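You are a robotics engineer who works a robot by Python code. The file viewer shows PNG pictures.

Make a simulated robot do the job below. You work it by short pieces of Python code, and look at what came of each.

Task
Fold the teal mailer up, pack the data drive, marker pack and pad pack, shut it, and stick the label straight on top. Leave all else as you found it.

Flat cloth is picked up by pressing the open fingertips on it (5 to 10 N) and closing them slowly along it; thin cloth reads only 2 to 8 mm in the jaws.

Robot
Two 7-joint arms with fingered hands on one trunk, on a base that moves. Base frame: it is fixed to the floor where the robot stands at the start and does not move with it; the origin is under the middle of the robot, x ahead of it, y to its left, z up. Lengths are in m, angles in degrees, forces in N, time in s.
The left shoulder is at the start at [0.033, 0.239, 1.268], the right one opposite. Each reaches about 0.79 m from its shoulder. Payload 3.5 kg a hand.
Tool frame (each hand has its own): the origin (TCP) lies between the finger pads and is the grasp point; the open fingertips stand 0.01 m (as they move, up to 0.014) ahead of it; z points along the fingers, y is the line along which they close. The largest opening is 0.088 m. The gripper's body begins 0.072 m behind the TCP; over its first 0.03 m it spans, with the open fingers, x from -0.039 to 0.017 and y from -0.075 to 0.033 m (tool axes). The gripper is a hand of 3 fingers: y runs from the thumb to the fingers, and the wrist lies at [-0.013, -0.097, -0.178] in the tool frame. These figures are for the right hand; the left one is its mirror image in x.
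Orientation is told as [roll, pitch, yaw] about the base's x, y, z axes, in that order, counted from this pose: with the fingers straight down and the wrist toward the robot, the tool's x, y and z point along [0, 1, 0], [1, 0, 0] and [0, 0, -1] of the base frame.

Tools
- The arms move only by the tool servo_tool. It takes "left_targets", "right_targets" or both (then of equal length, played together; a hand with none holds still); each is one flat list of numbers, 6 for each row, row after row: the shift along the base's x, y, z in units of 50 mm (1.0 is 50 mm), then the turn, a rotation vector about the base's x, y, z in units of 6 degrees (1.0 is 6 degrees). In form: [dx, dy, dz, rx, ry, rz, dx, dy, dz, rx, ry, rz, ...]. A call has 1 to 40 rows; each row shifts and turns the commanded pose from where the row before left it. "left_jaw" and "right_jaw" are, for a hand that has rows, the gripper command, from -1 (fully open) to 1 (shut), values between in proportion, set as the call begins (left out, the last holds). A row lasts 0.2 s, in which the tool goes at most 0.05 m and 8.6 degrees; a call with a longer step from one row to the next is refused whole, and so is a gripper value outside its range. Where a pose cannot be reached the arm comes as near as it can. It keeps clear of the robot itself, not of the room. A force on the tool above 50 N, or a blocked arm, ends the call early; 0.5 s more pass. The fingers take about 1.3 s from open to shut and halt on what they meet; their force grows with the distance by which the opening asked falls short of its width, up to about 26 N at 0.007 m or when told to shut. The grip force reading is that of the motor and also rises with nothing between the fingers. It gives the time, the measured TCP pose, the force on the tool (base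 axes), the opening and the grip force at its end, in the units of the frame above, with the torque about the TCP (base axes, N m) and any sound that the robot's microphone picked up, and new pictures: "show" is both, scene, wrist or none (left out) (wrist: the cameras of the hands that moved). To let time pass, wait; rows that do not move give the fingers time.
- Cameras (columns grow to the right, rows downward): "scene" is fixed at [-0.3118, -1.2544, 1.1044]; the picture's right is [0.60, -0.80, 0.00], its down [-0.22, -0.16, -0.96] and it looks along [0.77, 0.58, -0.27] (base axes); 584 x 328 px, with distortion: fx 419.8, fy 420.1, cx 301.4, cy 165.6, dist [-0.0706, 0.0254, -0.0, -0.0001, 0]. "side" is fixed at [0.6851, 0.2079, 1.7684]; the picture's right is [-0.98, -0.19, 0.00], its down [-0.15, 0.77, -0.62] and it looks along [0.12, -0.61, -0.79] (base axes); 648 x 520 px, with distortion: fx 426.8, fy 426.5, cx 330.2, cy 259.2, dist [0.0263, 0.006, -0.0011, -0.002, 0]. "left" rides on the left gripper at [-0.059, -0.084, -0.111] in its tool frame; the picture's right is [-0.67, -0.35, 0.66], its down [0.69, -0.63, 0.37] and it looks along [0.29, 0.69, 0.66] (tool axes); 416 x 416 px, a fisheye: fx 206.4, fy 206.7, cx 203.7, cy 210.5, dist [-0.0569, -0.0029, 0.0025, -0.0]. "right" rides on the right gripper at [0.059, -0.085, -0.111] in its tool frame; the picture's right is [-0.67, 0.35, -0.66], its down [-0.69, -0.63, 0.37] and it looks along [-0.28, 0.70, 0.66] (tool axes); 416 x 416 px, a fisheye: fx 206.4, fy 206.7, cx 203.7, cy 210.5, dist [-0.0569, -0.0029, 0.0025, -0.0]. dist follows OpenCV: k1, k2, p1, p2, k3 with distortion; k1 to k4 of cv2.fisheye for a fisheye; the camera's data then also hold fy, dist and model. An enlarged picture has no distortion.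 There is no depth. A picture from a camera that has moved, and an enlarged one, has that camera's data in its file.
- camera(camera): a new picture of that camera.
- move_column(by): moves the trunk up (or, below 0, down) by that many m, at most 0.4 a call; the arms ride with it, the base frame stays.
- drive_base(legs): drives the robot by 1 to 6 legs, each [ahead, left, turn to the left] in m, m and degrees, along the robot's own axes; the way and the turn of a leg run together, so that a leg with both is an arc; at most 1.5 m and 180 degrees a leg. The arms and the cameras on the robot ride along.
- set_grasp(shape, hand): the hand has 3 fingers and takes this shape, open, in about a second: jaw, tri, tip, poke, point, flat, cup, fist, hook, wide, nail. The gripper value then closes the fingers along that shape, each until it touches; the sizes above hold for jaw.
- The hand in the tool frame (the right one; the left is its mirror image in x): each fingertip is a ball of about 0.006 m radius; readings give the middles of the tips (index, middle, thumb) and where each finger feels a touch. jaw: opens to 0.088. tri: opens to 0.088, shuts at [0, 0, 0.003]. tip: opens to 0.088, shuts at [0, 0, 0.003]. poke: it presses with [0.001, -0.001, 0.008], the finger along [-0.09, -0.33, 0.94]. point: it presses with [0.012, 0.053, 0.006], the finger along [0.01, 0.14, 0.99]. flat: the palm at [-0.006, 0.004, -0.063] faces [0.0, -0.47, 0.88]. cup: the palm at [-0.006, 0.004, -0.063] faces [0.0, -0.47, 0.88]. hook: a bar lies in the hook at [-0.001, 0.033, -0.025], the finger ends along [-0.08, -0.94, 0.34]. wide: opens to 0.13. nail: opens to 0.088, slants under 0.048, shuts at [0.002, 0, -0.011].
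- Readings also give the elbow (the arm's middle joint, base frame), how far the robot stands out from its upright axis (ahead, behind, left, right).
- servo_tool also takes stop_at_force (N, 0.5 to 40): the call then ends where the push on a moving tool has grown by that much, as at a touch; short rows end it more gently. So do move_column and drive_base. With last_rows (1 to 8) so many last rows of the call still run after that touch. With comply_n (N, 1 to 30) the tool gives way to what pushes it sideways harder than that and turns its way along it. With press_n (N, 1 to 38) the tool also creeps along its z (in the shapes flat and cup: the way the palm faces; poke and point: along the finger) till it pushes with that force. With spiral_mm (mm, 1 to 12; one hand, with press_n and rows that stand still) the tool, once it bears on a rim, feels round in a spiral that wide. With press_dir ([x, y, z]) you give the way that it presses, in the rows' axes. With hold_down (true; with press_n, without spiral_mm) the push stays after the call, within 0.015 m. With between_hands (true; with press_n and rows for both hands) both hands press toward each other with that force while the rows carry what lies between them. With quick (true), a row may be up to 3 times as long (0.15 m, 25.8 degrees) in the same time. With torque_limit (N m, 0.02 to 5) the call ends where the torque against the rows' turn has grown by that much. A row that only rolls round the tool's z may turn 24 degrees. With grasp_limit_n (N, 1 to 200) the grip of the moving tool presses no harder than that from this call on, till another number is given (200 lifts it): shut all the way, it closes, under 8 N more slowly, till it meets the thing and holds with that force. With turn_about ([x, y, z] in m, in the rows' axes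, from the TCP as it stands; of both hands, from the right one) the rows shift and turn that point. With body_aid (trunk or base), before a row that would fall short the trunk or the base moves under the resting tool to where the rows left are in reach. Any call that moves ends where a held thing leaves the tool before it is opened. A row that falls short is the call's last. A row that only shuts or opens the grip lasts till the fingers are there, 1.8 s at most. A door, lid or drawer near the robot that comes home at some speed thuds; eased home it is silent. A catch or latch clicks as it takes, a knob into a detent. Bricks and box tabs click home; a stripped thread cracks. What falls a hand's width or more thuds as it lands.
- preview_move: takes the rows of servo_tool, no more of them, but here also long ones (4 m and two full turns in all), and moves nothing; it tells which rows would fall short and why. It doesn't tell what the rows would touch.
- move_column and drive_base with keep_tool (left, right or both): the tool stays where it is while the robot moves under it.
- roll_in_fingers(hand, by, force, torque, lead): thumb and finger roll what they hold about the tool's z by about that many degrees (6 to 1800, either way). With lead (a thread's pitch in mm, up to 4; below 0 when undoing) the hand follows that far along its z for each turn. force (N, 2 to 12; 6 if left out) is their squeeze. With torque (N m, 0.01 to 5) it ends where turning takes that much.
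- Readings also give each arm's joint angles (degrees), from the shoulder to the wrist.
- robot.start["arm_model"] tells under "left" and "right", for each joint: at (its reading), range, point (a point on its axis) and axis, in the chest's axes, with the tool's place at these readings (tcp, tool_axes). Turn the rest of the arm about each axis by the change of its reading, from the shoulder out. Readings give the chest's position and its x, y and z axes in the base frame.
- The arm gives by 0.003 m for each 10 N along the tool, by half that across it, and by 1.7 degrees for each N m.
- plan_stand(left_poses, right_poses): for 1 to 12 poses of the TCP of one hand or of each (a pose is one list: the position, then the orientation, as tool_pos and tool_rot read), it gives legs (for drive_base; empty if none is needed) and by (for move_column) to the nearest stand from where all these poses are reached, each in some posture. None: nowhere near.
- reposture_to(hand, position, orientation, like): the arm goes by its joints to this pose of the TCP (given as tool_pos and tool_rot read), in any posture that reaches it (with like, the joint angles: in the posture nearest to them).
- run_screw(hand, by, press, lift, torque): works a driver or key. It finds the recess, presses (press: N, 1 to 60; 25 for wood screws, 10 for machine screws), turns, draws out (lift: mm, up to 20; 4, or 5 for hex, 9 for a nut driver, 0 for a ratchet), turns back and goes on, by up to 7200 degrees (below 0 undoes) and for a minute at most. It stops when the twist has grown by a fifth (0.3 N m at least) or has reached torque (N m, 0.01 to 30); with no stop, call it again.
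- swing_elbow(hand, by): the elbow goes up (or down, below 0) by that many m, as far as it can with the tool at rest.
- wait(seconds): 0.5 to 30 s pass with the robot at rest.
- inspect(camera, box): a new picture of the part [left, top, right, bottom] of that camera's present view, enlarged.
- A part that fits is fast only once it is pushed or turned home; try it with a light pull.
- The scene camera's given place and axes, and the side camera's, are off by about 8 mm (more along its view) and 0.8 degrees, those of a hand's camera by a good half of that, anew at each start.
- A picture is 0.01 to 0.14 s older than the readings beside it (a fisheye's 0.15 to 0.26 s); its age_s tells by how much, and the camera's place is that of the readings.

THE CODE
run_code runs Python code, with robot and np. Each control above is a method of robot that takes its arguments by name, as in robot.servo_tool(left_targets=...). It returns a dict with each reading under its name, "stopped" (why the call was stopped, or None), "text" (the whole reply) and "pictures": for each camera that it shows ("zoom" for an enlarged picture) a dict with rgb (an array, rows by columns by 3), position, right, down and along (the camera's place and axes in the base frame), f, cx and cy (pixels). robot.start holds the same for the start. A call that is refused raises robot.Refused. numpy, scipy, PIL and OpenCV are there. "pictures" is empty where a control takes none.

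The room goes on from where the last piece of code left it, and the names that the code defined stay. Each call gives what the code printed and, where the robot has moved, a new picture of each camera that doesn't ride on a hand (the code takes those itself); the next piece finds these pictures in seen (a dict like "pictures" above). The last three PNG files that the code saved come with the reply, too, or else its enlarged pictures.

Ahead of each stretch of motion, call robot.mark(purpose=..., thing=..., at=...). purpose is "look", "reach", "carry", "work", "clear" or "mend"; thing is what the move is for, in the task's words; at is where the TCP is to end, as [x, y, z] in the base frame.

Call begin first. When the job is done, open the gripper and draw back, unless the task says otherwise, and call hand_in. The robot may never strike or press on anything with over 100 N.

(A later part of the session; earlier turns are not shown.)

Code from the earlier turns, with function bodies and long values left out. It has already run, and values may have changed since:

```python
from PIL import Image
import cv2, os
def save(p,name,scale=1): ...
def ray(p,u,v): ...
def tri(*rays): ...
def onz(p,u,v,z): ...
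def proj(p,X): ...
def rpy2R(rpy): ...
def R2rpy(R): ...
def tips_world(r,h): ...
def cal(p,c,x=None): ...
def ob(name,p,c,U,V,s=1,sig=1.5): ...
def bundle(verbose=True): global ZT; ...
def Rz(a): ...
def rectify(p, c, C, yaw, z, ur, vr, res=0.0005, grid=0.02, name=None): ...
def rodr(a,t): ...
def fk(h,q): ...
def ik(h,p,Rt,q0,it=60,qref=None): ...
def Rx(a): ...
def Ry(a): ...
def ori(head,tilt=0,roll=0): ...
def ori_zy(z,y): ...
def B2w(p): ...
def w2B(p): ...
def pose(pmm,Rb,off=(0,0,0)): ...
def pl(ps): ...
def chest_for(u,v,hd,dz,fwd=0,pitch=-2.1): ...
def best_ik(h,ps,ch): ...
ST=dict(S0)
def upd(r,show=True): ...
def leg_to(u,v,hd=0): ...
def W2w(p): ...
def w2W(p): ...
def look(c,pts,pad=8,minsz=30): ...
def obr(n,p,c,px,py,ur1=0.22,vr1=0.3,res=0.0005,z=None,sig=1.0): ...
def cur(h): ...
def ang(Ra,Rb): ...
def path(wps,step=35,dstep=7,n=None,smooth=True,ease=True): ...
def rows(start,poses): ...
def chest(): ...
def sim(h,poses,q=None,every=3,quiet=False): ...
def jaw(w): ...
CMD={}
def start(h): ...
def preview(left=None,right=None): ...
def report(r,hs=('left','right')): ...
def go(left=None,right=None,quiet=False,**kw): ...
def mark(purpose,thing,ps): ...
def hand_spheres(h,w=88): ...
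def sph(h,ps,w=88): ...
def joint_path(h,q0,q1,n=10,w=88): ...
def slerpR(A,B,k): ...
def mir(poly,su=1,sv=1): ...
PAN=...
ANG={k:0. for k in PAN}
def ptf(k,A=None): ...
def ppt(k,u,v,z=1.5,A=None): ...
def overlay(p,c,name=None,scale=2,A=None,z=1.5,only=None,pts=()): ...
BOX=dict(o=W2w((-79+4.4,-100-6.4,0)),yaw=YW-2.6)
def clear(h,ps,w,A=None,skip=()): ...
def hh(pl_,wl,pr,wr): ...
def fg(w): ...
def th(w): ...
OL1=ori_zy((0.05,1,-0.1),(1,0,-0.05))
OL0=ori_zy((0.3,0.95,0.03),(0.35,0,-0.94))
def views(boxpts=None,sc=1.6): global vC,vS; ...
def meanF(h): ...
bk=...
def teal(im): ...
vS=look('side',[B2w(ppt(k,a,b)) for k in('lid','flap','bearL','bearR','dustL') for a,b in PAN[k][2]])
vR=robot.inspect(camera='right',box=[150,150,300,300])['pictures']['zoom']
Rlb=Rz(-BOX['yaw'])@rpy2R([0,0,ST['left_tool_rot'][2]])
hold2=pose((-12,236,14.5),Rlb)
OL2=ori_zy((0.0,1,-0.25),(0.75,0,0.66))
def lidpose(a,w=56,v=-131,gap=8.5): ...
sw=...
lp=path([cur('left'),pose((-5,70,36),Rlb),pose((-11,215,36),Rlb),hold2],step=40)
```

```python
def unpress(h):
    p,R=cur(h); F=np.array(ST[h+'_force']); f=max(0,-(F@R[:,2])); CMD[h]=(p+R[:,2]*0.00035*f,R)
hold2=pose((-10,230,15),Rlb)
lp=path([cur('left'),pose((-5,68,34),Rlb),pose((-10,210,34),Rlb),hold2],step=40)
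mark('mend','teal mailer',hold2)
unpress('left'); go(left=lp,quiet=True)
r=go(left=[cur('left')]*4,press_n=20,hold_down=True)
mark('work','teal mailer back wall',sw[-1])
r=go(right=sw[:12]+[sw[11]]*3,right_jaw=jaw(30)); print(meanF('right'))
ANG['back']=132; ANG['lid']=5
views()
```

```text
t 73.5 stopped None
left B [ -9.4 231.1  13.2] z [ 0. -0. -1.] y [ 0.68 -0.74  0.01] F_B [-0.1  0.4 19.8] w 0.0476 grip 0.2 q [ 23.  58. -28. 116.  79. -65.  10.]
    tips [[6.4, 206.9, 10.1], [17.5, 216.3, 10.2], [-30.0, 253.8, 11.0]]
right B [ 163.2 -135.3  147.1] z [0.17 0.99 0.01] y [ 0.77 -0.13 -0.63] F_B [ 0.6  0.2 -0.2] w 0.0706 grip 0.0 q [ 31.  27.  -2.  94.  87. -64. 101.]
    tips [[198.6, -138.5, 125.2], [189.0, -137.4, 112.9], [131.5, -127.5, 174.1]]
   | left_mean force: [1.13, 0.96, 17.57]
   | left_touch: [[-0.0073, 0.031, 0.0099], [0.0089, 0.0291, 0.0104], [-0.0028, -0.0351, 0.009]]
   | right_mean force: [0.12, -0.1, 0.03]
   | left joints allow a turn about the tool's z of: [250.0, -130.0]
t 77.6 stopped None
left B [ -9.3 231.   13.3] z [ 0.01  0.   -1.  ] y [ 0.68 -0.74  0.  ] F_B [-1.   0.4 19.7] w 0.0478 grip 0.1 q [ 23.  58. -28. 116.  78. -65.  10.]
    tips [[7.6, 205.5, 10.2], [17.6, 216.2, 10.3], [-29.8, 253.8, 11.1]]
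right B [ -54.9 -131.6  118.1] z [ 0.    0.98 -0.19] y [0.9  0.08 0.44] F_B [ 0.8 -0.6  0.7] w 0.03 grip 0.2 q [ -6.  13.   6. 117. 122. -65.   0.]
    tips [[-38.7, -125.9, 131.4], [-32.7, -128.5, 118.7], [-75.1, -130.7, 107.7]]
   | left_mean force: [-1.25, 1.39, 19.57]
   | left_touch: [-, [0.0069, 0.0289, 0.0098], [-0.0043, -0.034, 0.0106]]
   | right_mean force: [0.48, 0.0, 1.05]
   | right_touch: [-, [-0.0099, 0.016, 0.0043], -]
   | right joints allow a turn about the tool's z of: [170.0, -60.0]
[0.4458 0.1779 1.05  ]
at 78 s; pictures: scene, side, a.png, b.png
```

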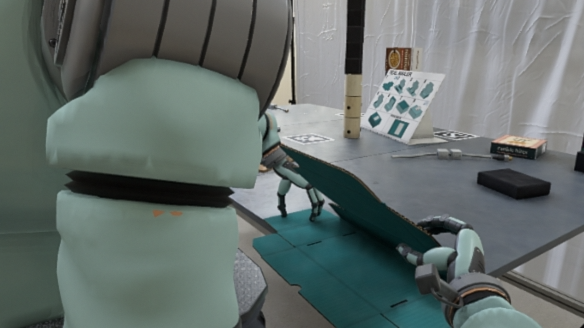

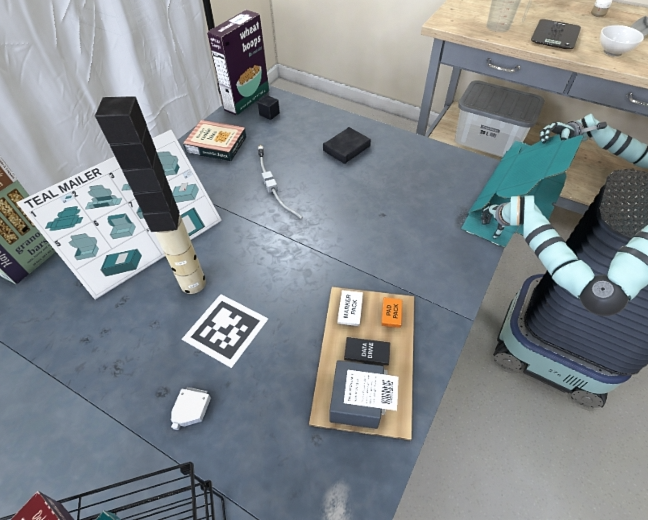

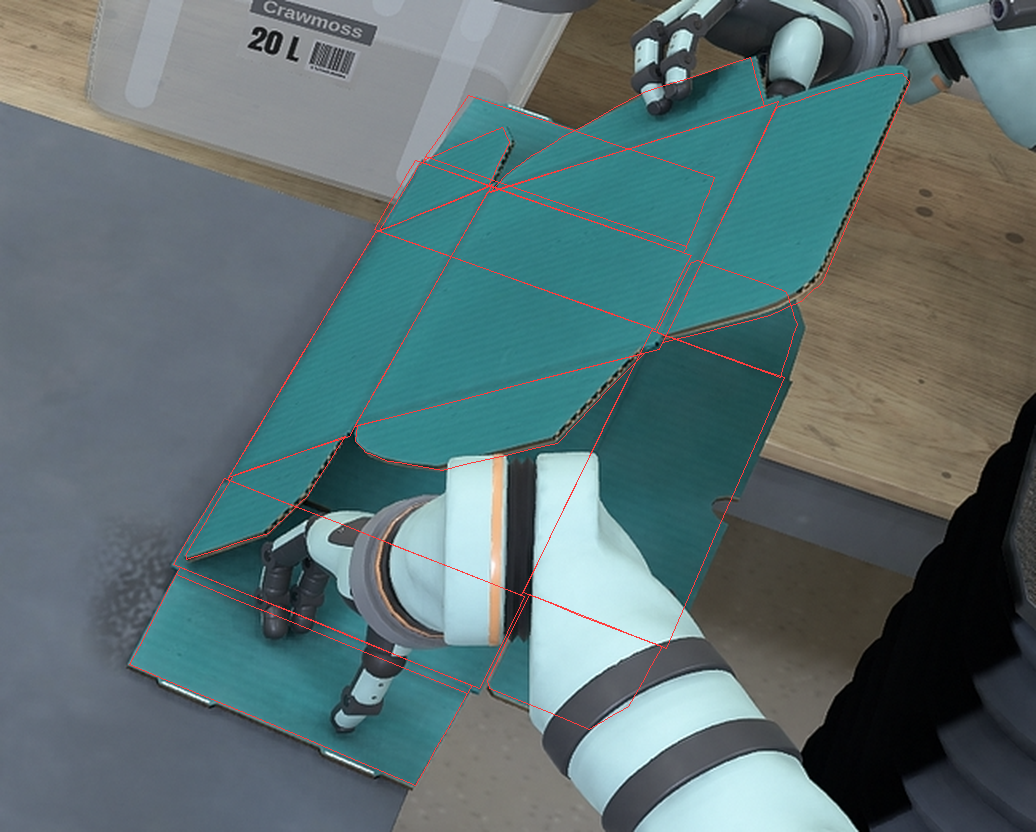

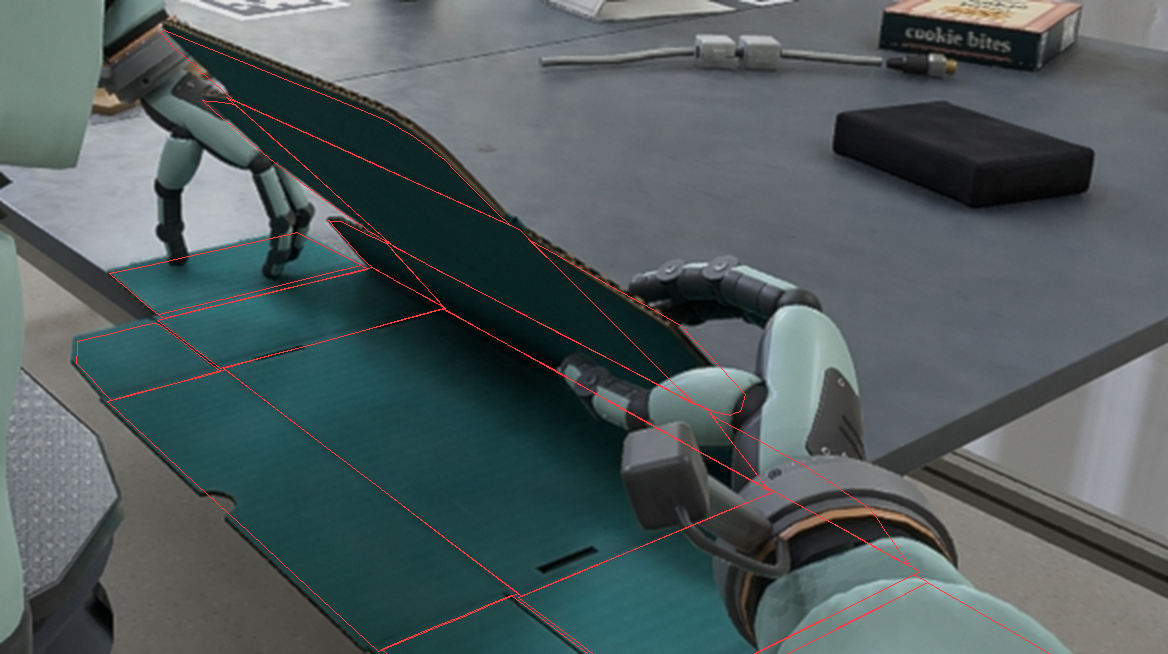

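```python
bk=[lidpose(a,w,v=v) for a,w,v in((139,30,-128),(144,30,-128),(147,30,-128),(148,30,-128),(148,30,-128),(145,30,-128),(139,30,-128),(132,30,-128),(125,30,-128),(118,30,-128),(111,30,-128),(104,30,-129),(98,30,-130),(93,30,-131),(90,30,-132),(89,30,-132))]
r=go(right=bk)
r=upd(robot.wait(seconds=2),False); print(meanF('right'),r.get('right_touch'))
ANG['back']=90; ANG['lid']=0
views()
```

```text
t 81.3 stopped None
left B [ -9.4 231.   13.2] z [ 0.  0. -1.] y [ 0.68 -0.74  0.  ] F_B [-4.1  1.6 18.9] w 0.0481 grip 0.2 q [ 23.  58. -28. 116.  78. -65.  10.]
    tips [[7.4, 205.4, 10.1], [17.9, 214.6, 10.5], [-30.1, 253.7, 11.1]]
right B [  66.9 -132.6  174.9] z [ 0.07  1.   -0.06] y [ 0.97 -0.08 -0.23] F_B [ 0.4 -0.1 -0.5] w 0.0303 grip 0.0 q [ 15.  33.  -3. 115.  88. -49.  75.]
    tips [[88.6, -130.9, 175.3], [85.7, -130.9, 160.4], [45.3, -128.0, 179.7]]
   | left_touch: [[-0.0067, 0.0321, 0.0096], [0.0068, 0.0291, 0.0098], [-0.0027, -0.0349, 0.0093]]
   | right joints allow a turn about the tool's z of: [110.0, -110.0]
[ 0.4177 -0.1025 -0.08  ] [None, [-0.0099, 0.0159, 0.0033], None]
at 83 s; pictures: scene, side, a.png, b.png
```

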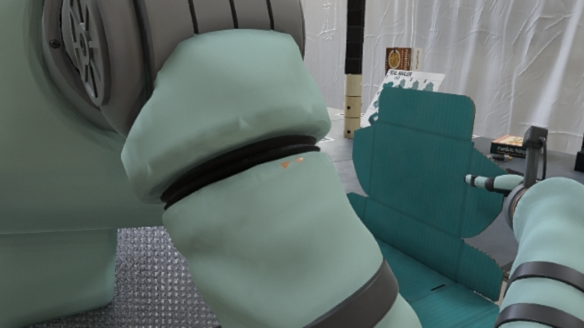

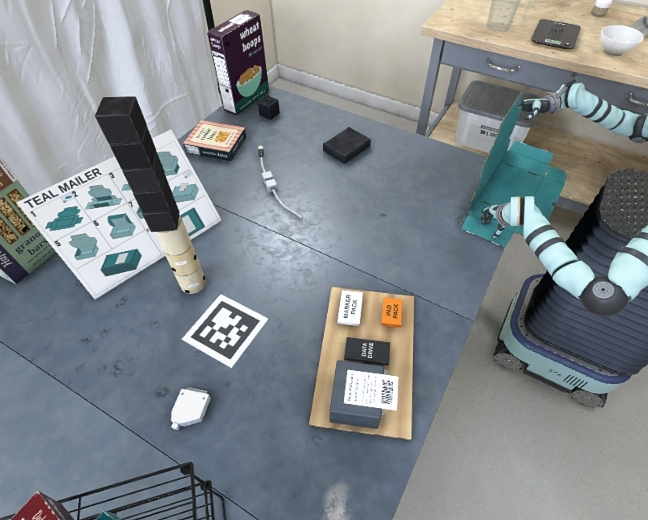

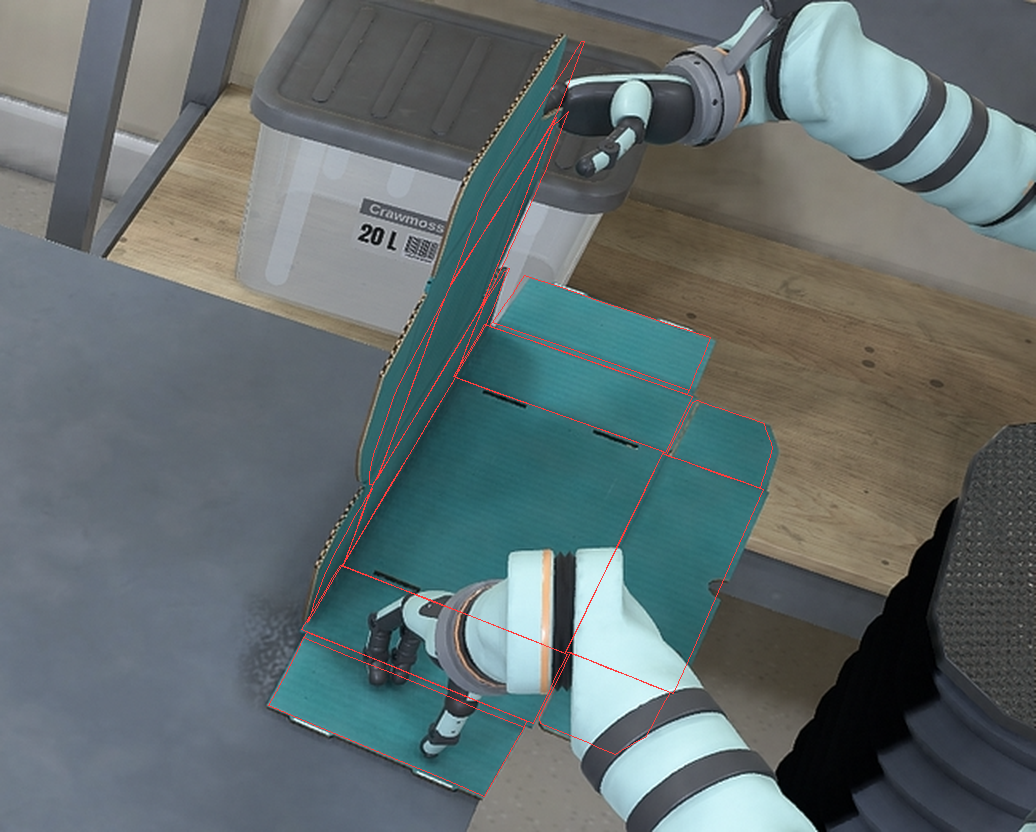

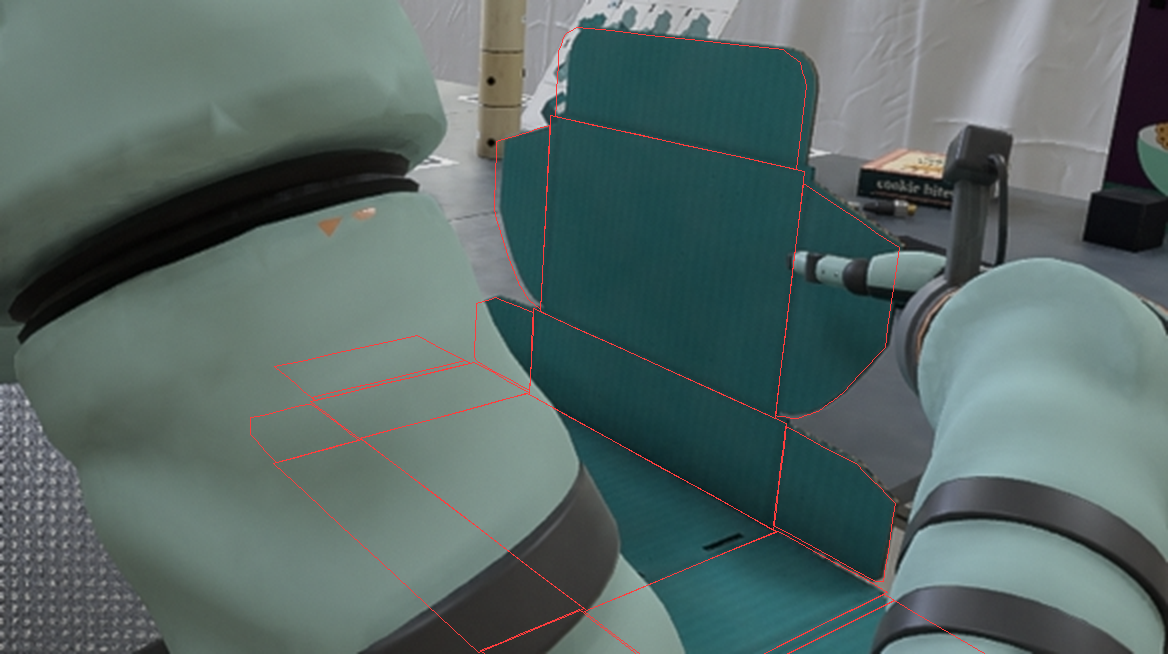

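```python
Fs=[]
for i in range(5):
    r=upd(robot.wait(seconds=3),False); Fs.append(meanF('right'))
print(np.array(Fs),np.mean(Fs,0))
ANG['back']=87; ANG['lid']=1
vS=look('side',[B2w(ppt(k,a,b)) for k in('lid','flap','bearL','bearR','dustL') for a,b in PAN[k][2]]); overlay(vS,'side','a.png',2)
```

```text
[[ 0.1782 -0.1227 -0.14  ]
 [ 0.3712 -0.1749  0.13  ]
 [ 0.2247  0.0574  0.06  ]
 [ 0.3027 -0.03    0.1   ]
 [ 0.3121  0.1353  0.15  ]] [ 0.2778 -0.027   0.06  ]
at 98 s; pictures: scene, side, a.png
```

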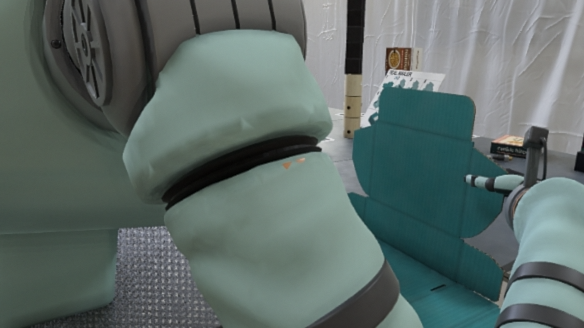

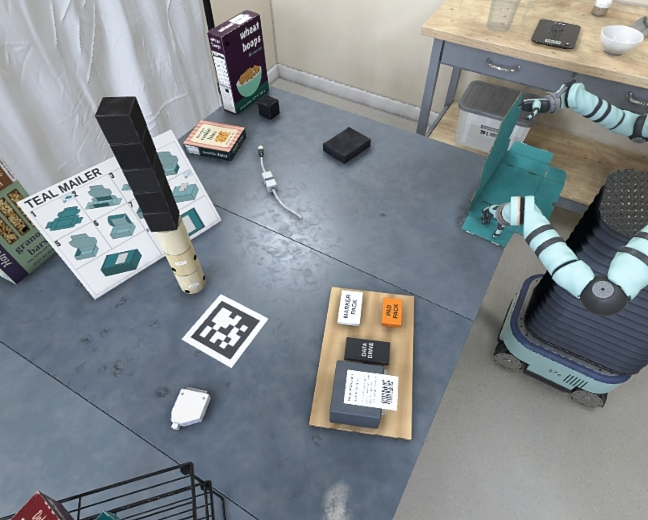

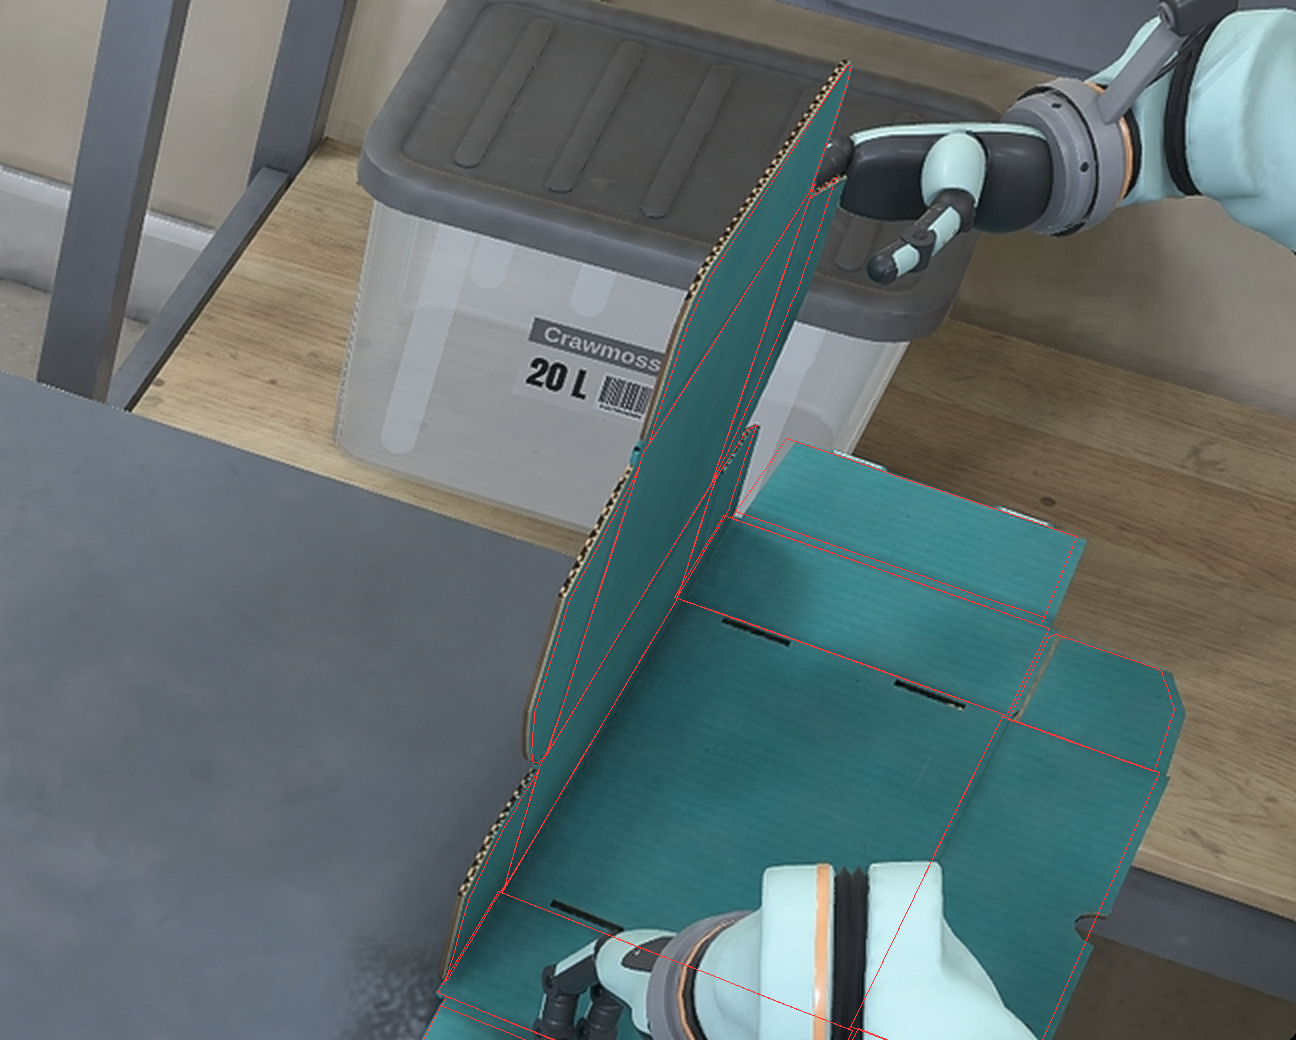

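```python
def pdist(k,c,r_,A):
    R,t=ptf(k,A); l=(c-t)@R; poly=np.array(PAN[k][2],np.float32)
    d2=np.array([max(0,-cv2.pointPolygonTest(poly,(float(a),float(b)),True)) for a,b in l[:,:2]])
    return np.hypot(d2,np.maximum(np.abs(l[:,2]-1.5)-1.5,0))-r_,l
def contact(h,k,ab,A,Rb,w,off,gap=0):
    """pose with the point off over the panel's point ab, on its outer side, just touching"""
    for g in np.arange(70,0,-1.):
        ps=pose(ppt(k,ab[0],ab[1],-g,A),Rb,off); c,r_=sph(h,ps,w); dd,l=pdist(k,c,r_,A)
        if dd.min()<=gap: i=dd.argmin(); return ps,g,int(i),l[i,:2].round()
    return ps,g,-1,None
ANG.update(back=69,lid=-1)
for Rb,w,off,nm in [(ori(80,45),0,(0,0,3),'shut80'),(ori(65,45),0,(0,0,3),'shut65'),(ori(95,45),88,th(88),'thumb95'),(ori(80,45),60,th(60),'thumb80w60'),(ori(80,45),88,th(88),'thumb80')]:
    print(nm)
    for f,al in((0,69),(30,77),(60,74),(90,69),(115,66),(135,64)):
        A={**ANG,'bearR':f,'back':al}; ps,g,i,l=contact('right','bearR',(103,-169),A,Rb,w,off)
        print('  ',f,w2B(ps[0]).round(),g,i,l,clear('right',ps,w,A,skip=('bearR',)))
```

```text
shut80
   0 [ 117. -171.   16.] 32.0 20 [ 142. -177.] {'outR': (31, 4), 'inR': (31, 48), 'spR': (34, 5)}
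   30 [  76. -176.   31.] 23.0 17 [ 137. -174.] {'outR': (16, 0), 'spR': (18, 1), 'inR': (20, 2)}
   60 [  48. -161.   39.] 18.0 17 [ 136. -183.] {'outR': (25, 0), 'spR': (30, 3), 'inR': (32, 4)}
   90 [  35. -130.   48.] 11.0 16 [ 129. -187.] {'outR': (33, 0), 'base': (36, 0), 'table': (37, 0)}
   115 [  37. -106.   50.] 11.0 23 [ 111. -164.] {'base': (35, 0), 'outR': (36, 0), 'table': (38, 0)}
   135 [ 45. -88.  48.] 12.0 23 [ 111. -166.] {'back': (33, 23), 'base': (34, 0), 'table': (37, 0)}
shut65
   0 [ 120. -171.   15.] 36.0 20 [ 141. -174.] {'inR': (15, 48), 'outR': (26, 5), 'spR': (27, 8)}
   30 [  76. -176.   31.] 23.0 17 [ 137. -172.] {'outR': (16, 0), 'spR': (18, 1), 'inR': (20, 2)}
   60 [  48. -163.   39.] 20.0 17 [ 137. -181.] {'outR': (24, 0), 'spR': (30, 3), 'inR': (31, 4)}
   90 [  35. -130.   48.] 12.0 16 [ 129. -186.] {'outR': (33, 0), 'base': (36, 0), 'table': (37, 0)}
   115 [  38. -104.   50.] 9.0 12 [ 106. -175.] {'base': (35, 0), 'outR': (36, 0), 'table': (38, 0)}
   135 [ 45. -88.  48.] 11.0 23 [ 111. -164.] {'back': (32, 23), 'base': (33, 0), 'table': (36, 0)}
thumb95
   0 [  97. -135.   58.] 14.0 8 [ 130. -193.] {'dustR': (-4, 33), 'lid': (0, 23), 'back': (17, 23)}
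   30 [  60. -131.   70.] 6.0 0 [ 104. -169.] {'dustR': (18, 39), 'outR': (24, 0), 'lid': (25, 28)}
   60 [  39. -114.   77.] 6.0 0 [ 104. -169.] {'outR': (31, 0), 'table': (40, 0), 'dustR': (41, 40)}
   90 [ 33. -88.  83.] 6.0 0 [ 104. -169.] {'base': (38, 0), 'outR': (38, 0), 'table': (41, 0)}
   115 [ 37. -65.  85.] 6.0 0 [ 104. -169.] {'dustR': (35, 44), 'base': (39, 0), 'table': (42, 0)}
   135 [ 47. -47.  82.] 5.0 0 [ 104. -169.] {'dustR': (23, 44), 'base': (36, 0), 'back': (36, 0)}
thumb80w60
   0 [ 107. -145.   48.] 16.0 5 [ 118. -190.] {'dustR': (-6, 13), 'back': (-1, 12), 'lid': (4, 12)}
   30 [  67. -142.   60.] 6.0 0 [ 104. -169.] {'dustR': (7, 23), 'back': (10, 23), 'lid': (10, 23)}
   60 [  47. -125.   67.] 6.0 0 [ 104. -169.] {'outR': (31, 0), 'lid': (33, 23), 'back': (34, 23)}
   90 [ 40. -99.  73.] 6.0 0 [ 104. -169.] {'base': (38, 0), 'outR': (38, 0), 'table': (41, 0)}
   115 [ 44. -75.  75.] 6.0 0 [ 104. -169.] {'base': (39, 0), 'table': (42, 0), 'outR': (43, 0)}
   135 [ 54. -58.  72.] 5.0 0 [ 104. -169.] {'base': (36, 0), 'back': (36, 0), 'table': (39, 0)}
thumb80
   0 [ 113. -135.   56.] 21.0 8 [ 128. -193.] {'lid': (-7, 14), 'dustR': (-5, 15), 'back': (19, 12)}
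   30 [  68. -132.   70.] 6.0 0 [ 104. -169.] {'lid': (9, 23), 'dustR': (10, 26), 'outR': (24, 0)}
   60 [  48. -115.   77.] 6.0 0 [ 104. -169.] {'outR': (31, 0), 'lid': (35, 23), 'table': (40, 0)}
   90 [ 42. -89.  83.] 6.0 0 [ 104. -169.] {'base': (38, 0), 'outR': (38, 0), 'table': (41, 0)}
   115 [ 46. -65.  85.] 6.0 0 [ 104. -169.] {'base': (39, 0), 'table': (42, 0), 'outR': (43, 0)}
   135 [ 56. -48.  82.] 5.0 0 [ 104. -169.] {'base': (36, 0), 'back': (36, 0), 'table': (39, 0)}
at 98 s; pictures: none, as the robot has not moved
```

```python
OE=ori(75,42); Rc=Rz(-BOX['yaw'])@cur('right')[1]
pre=pose((124,-176,19),OE)
rp=path([cur('right'),pose((112,-172,163),Rc),pose((135,-212,125),slerpR(Rc,OE,0.3)),pose((140,-215,55),slerpR(Rc,OE,0.85)),pre],step=32,dstep=7.5)
for ps in rp: print(w2B(ps[0]).round(),clear('right',ps,22))
HL2=ori(-62); hold3=pose((32,48,15),HL2)
lp=path([cur('left'),pose((-6,212,36),Rlb),pose((27,70,36),HL2),hold3],n=len(rp))
print([clear('left',ps,47,skip=('base','inL','outL','spL')) for ps in lp[::2]])
for A in({'back':90},{'front':120},{'front':150},{'front':176}): print(A,clear('left',hold3,47,{**ANG,**A},skip=('base',)))
ear=[pre]+[contact('right','bearR',(95,-169),{**ANG,'bearR':f,'back':al},OE,0,(0,0,3))[0] for f,al in((15,78),(35,80),(60,76),(90,70),(115,67),(137,65))]
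print([w2B(p[0]).round() for p in ear])
preview(left=lp,right=rp); preview(right=rp+ear)
```

```text
[  86. -148.  171.] {'dustR': (12, 28), 'lid': (46, 23), 'flap': (72, 12)}
[ 103. -162.  167.] {'dustR': (4, 26), 'lid': (50, 23), 'flap': (73, 12)}
[ 113. -174.  162.] {'dustR': (0, 23), 'lid': (59, 12), 'flap': (81, 12)}
[ 119. -184.  156.] {'dustR': (6, 12), 'lid': (68, 12), 'bearR': (85, 23)}
[ 125. -194.  149.] {'dustR': (16, 12), 'lid': (77, 12), 'bearR': (86, 0)}
[ 129. -202.  142.] {'dustR': (25, 12), 'bearR': (81, 0), 'lid': (85, 12)}
[ 133. -209.  133.] {'dustR': (32, 12), 'bearR': (76, 0), 'lid': (91, 12)}
[ 135. -212.  125.] {'dustR': (35, 12), 'bearR': (70, 0), 'lid': (94, 12)}
[ 136. -213.  117.] {'dustR': (36, 12), 'bearR': (63, 0), 'lid': (94, 12)}
[ 137. -213.  109.] {'dustR': (37, 12), 'bearR': (57, 0), 'lid': (94, 12)}
[ 138. -214.  102.] {'dustR': (38, 12), 'bearR': (52, 0), 'lid': (94, 12)}
[ 139. -214.   95.] {'dustR': (41, 12), 'bearR': (48, 0), 'inR': (91, 0)}
[ 139. -215.   87.] {'dustR': (43, 13), 'bearR': (45, 0), 'inR': (85, 0)}
[ 140. -215.   79.] {'bearR': (43, 0), 'dustR': (44, 15), 'inR': (79, 0)}
[ 140. -215.   71.] {'bearR': (43, 0), 'dustR': (43, 17), 'inR': (74, 0)}
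[ 140. -215.   63.] {'bearR': (44, 0), 'dustR': (44, 17), 'inR': (69, 0)}
[ 140. -215.   54.] {'bearR': (43, 12), 'dustR': (46, 17), 'inR': (65, 0)}
[ 137. -207.   43.] {'bearR': (35, 12), 'dustR': (44, 17), 'inR': (58, 2)}
[ 131. -192.   31.] {'bearR': (23, 15), 'dustR': (36, 17), 'outR': (46, 0)}
[ 124. -176.   19.] {'bearR': (8, 19), 'dustR': (31, 17), 'outR': (35, 2)}
[{'table': (13, 12), 'bearL': (54, 28), 'fearL': (76, 0)}, {'table': (26, 12), 'bearL': (55, 28), 'fearL': (74, 0)}, {'table': (27, 12), 'bearL': (52, 28), 'fearL': (69, 0)}, {'table': (27, 12), 'bearL': (49, 28), 'back': (61, 28)}, {'table': (27, 12), 'bearL': (45, 28), 'back': (46, 28)}, {'table': (27, 12), 'back': (40, 28), 'bearL': (41, 23)}, {'table': (27, 12), 'back': (35, 28), 'lid': (43, 28)}, {'table': (27, 12), 'back': (31, 28), 'lid': (39, 28)}, {'table': (26, 12), 'back': (28, 28), 'lid': (37, 30)}, {'table': (13, 12), 'back': (21, 28), 'lid': (36, 31)}]
{'back': 90} {'table': (6, 12), 'back': (6, 28), 'lid': (11, 33)}
{'front': 120} {'table': (6, 12), 'back': (17, 28), 'lid': (36, 32)}
{'front': 150} {'table': (6, 12), 'back': (17, 28), 'front': (23, 5)}
{'front': 176} {'table': (6, 12), 'back': (17, 28), 'front': (19, 0)}
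[array([ 124., -176.,   19.]), array([  92., -176.,   19.]), array([  68., -175.,   24.]), array([  46., -163.,   30.]), array([  32., -131.,   40.]), array([  34., -105.,   42.]), array([ 41., -87.,  40.])]
every row is in reach
left fingertips at the last pose, as now bent (base frame): [[0.322, -0.976, 0.762], [0.336, -0.974, 0.761], [0.32, -0.917, 0.763]]
right fingertips at the last pose, as now bent (base frame): [[0.334, -1.172, 0.79], [0.345, -1.18, 0.79], [0.318, -1.2, 0.762]]
every row is in reach
right fingertips at the last pose, as now bent (base frame): [[0.29, -1.058, 0.812], [0.301, -1.067, 0.812], [0.275, -1.087, 0.783]]
at 98 s; pictures: scene, side
```

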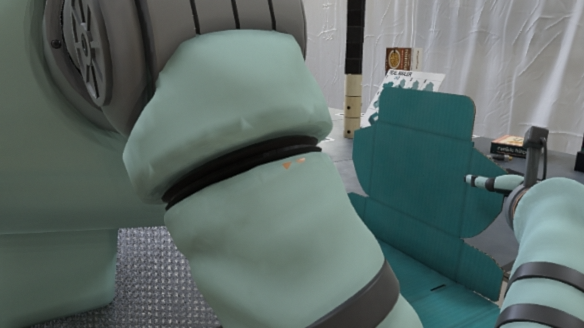

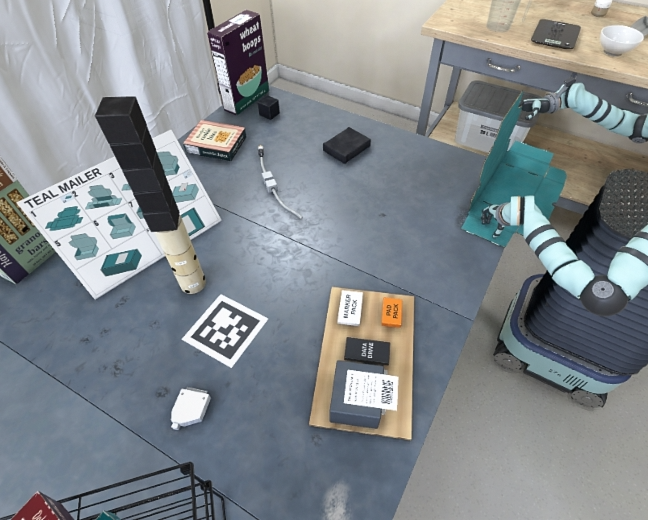

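```python
rp1=path([cur('right'),pose((110,-172,163),Rc),pose((135,-212,120),slerpR(Rc,OE,0.3))],n=9)
lp=path([cur('left'),pose((-6,212,34),Rlb),pose((27,70,34),HL2),hold3],n=9)
mark('reach','teal mailer rear right ear',pre)
unpress('left'); go(left=lp,right=rp1,quiet=True)
r=go(left=[cur('left')]*4,press_n=16,hold_down=True)
views()
```

```text
t 102.6 stopped None
left B [32.2 48.7 12.1] z [-0.   -0.01 -1.  ] y [ 0.47 -0.88  0.01] F_B [-0.3  0.5 18. ] w 0.047 grip 0.0 q [ 46.  34. -44. 102.  75. -74.  14.]
    tips [[41.1, 20.9, 7.9], [54.2, 26.6, 9.1], [18.6, 75.6, 10.2]]
right B [ 135.2 -212.9  118.7] z [-0.04  0.95 -0.3 ] y [0.97 0.11 0.22] F_B [-0.3 -0.2  0.5] w 0.0297 grip 0.0 q [ 27.  29.   8.  79. 123. -71.  14.]
    tips [[153.9, -206.0, 127.5], [157.0, -210.2, 113.4], [113.4, -212.7, 112.8]]
   | left_mean force: [-0.44, -0.05, 13.64]
   | left_touch: [[-0.0078, 0.0321, 0.01], [0.0089, 0.0292, 0.0103], [-0.0027, -0.0344, 0.0095]]
   | right_mean force: [0.05, -0.2, -0.18]
   | left joints allow a turn about the tool's z of: [240.0, -100.0]
at 103 s; pictures: scene, side, a.png, b.png
```

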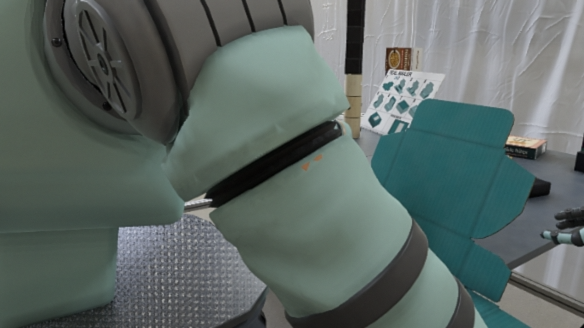

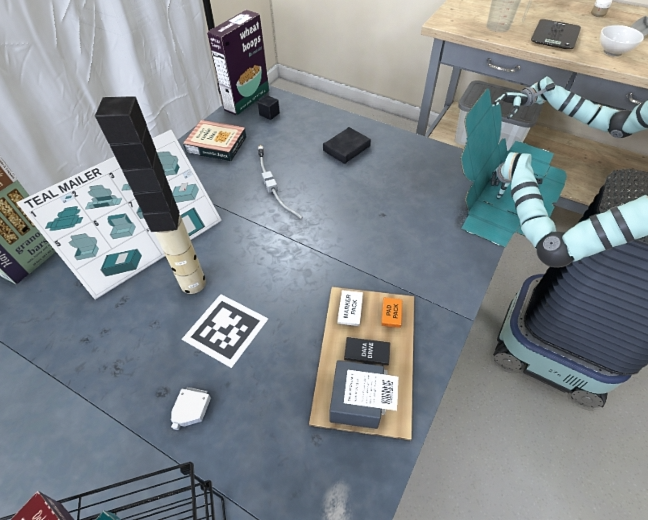

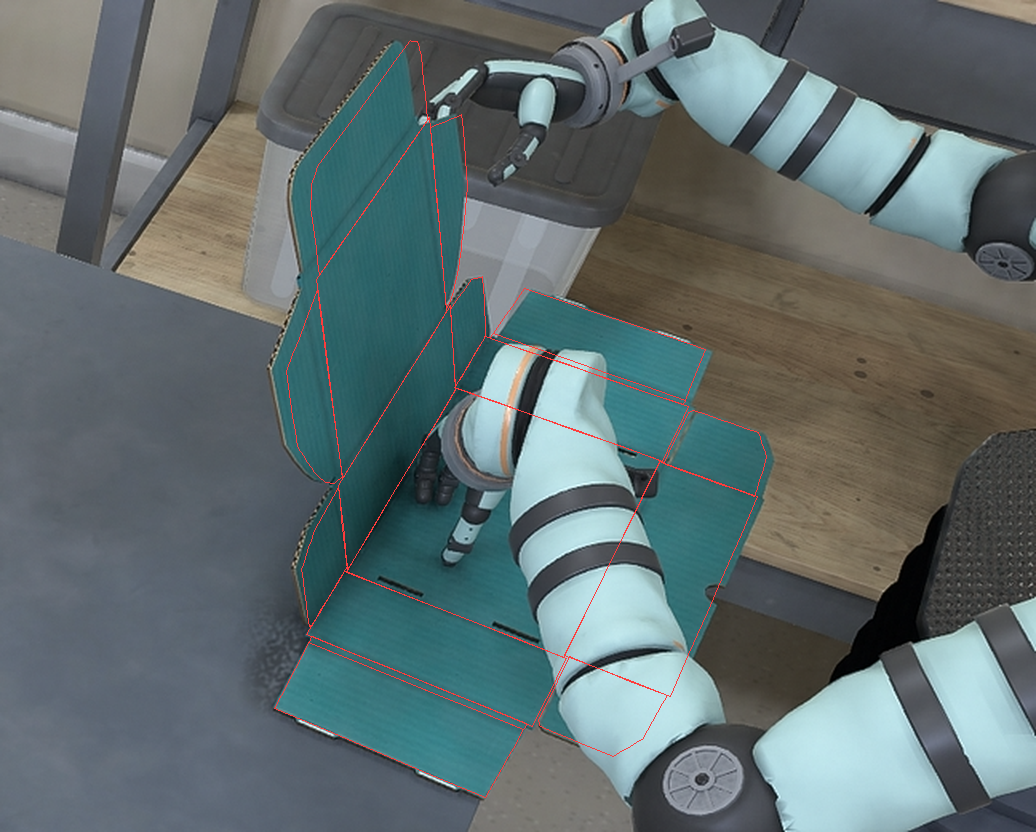

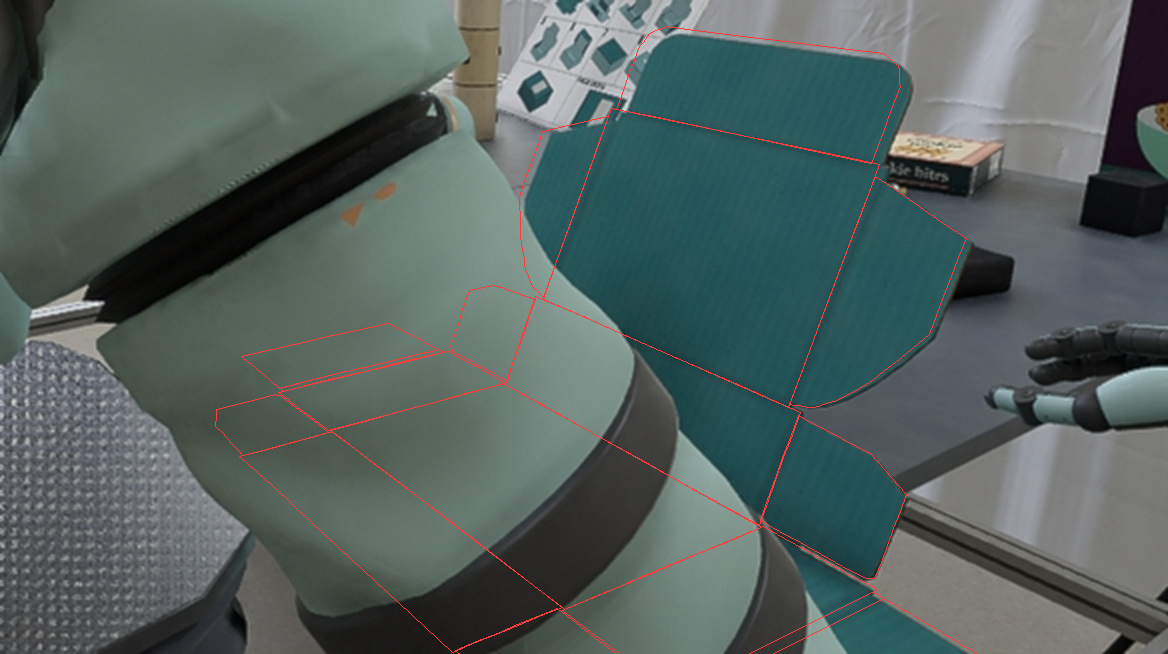

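```python
ANG.update(back=66.5,lid=-1)
pre=pose((129,-176,19),OE)
rp=path([cur('right'),pose((144,-212,55),slerpR(Rc,OE,0.85)),pre],step=32,dstep=7.8,ease=False)
print([clear('right',ps,5) for ps in rp[-3:]])
ear=[pre]+[contact('right','bearR',(95,-169),{**ANG,'bearR':f,'back':al},OE,0,(0,0,3))[0] for f,al in((15,76),(35,78),(60,74),(90,68),(115,64),(138,62))]
ep=path(ear,step=17)
mark('work','teal mailer rear right ear',ep[-1])
r=go(right=rp+ep+[ep[-1]]*2,right_jaw=jaw(3)); print(meanF('right'))
ANG.update(bearR=135,back=64)
def hviews(sc=2):
    global vL,vR
    vL=robot.camera(camera='left')['pictures']['left']; vR=robot.camera(camera='right')['pictures']['right']
    a=overlay(vL,'left',None,sc); b=overlay(vR,'right',None,sc)
    Image.fromarray(np.hstack([np.array(a),np.array(b)])).save('c.png')
views(); hviews()
```

```text
[{'bearR': (41, 12), 'dustR': (46, 17), 'inR': (72, 8)}, {'bearR': (30, 14), 'dustR': (41, 17), 'outR': (59, 0)}, {'bearR': (10, 19), 'dustR': (34, 17), 'inR': (35, 48)}]
t 108.8 stopped None
left B [32.  48.8 12.3] z [-0.  0. -1.] y [ 0.47 -0.88 -0.  ] F_B [-1.4  1.  17.6] w 0.0507 grip 0.1 q [ 46.  34. -45. 102.  74. -75.  14.]
    tips [[41.7, 19.6, 9.8], [54.1, 26.6, 9.2], [17.2, 75.9, 9.4]]
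right B [ 44.5 -85.   43.5] z [ 0.17  0.65 -0.74] y [0.19 0.72 0.67] F_B [-0.9 -0.4 -0.5] w 0.0035 grip 0.0 q [ 20.  12.   4.  94. 111. -88. -46.]
    tips [[41.6, -76.5, 46.2], [55.2, -78.4, 47.0], [43.1, -90.6, 36.0]]
   | left_mean force: [-0.2, 1.64, 15.82]
   | left_touch: [[-0.0082, 0.0318, 0.0097], [0.0085, 0.0292, 0.0101], [-0.0033, -0.0354, 0.0097]]
   | right_mean force: [-0.41, -0.5, 0.37]
   | right_touch: [-, [-0.0128, 0.0134, 0.0074], -]
   | right joints allow a turn about the tool's z of: [70.0, -200.0]
[-0.1956 -0.6163  0.37  ]
at 109 s; pictures: scene, side, a.png, b.png, c.png
```

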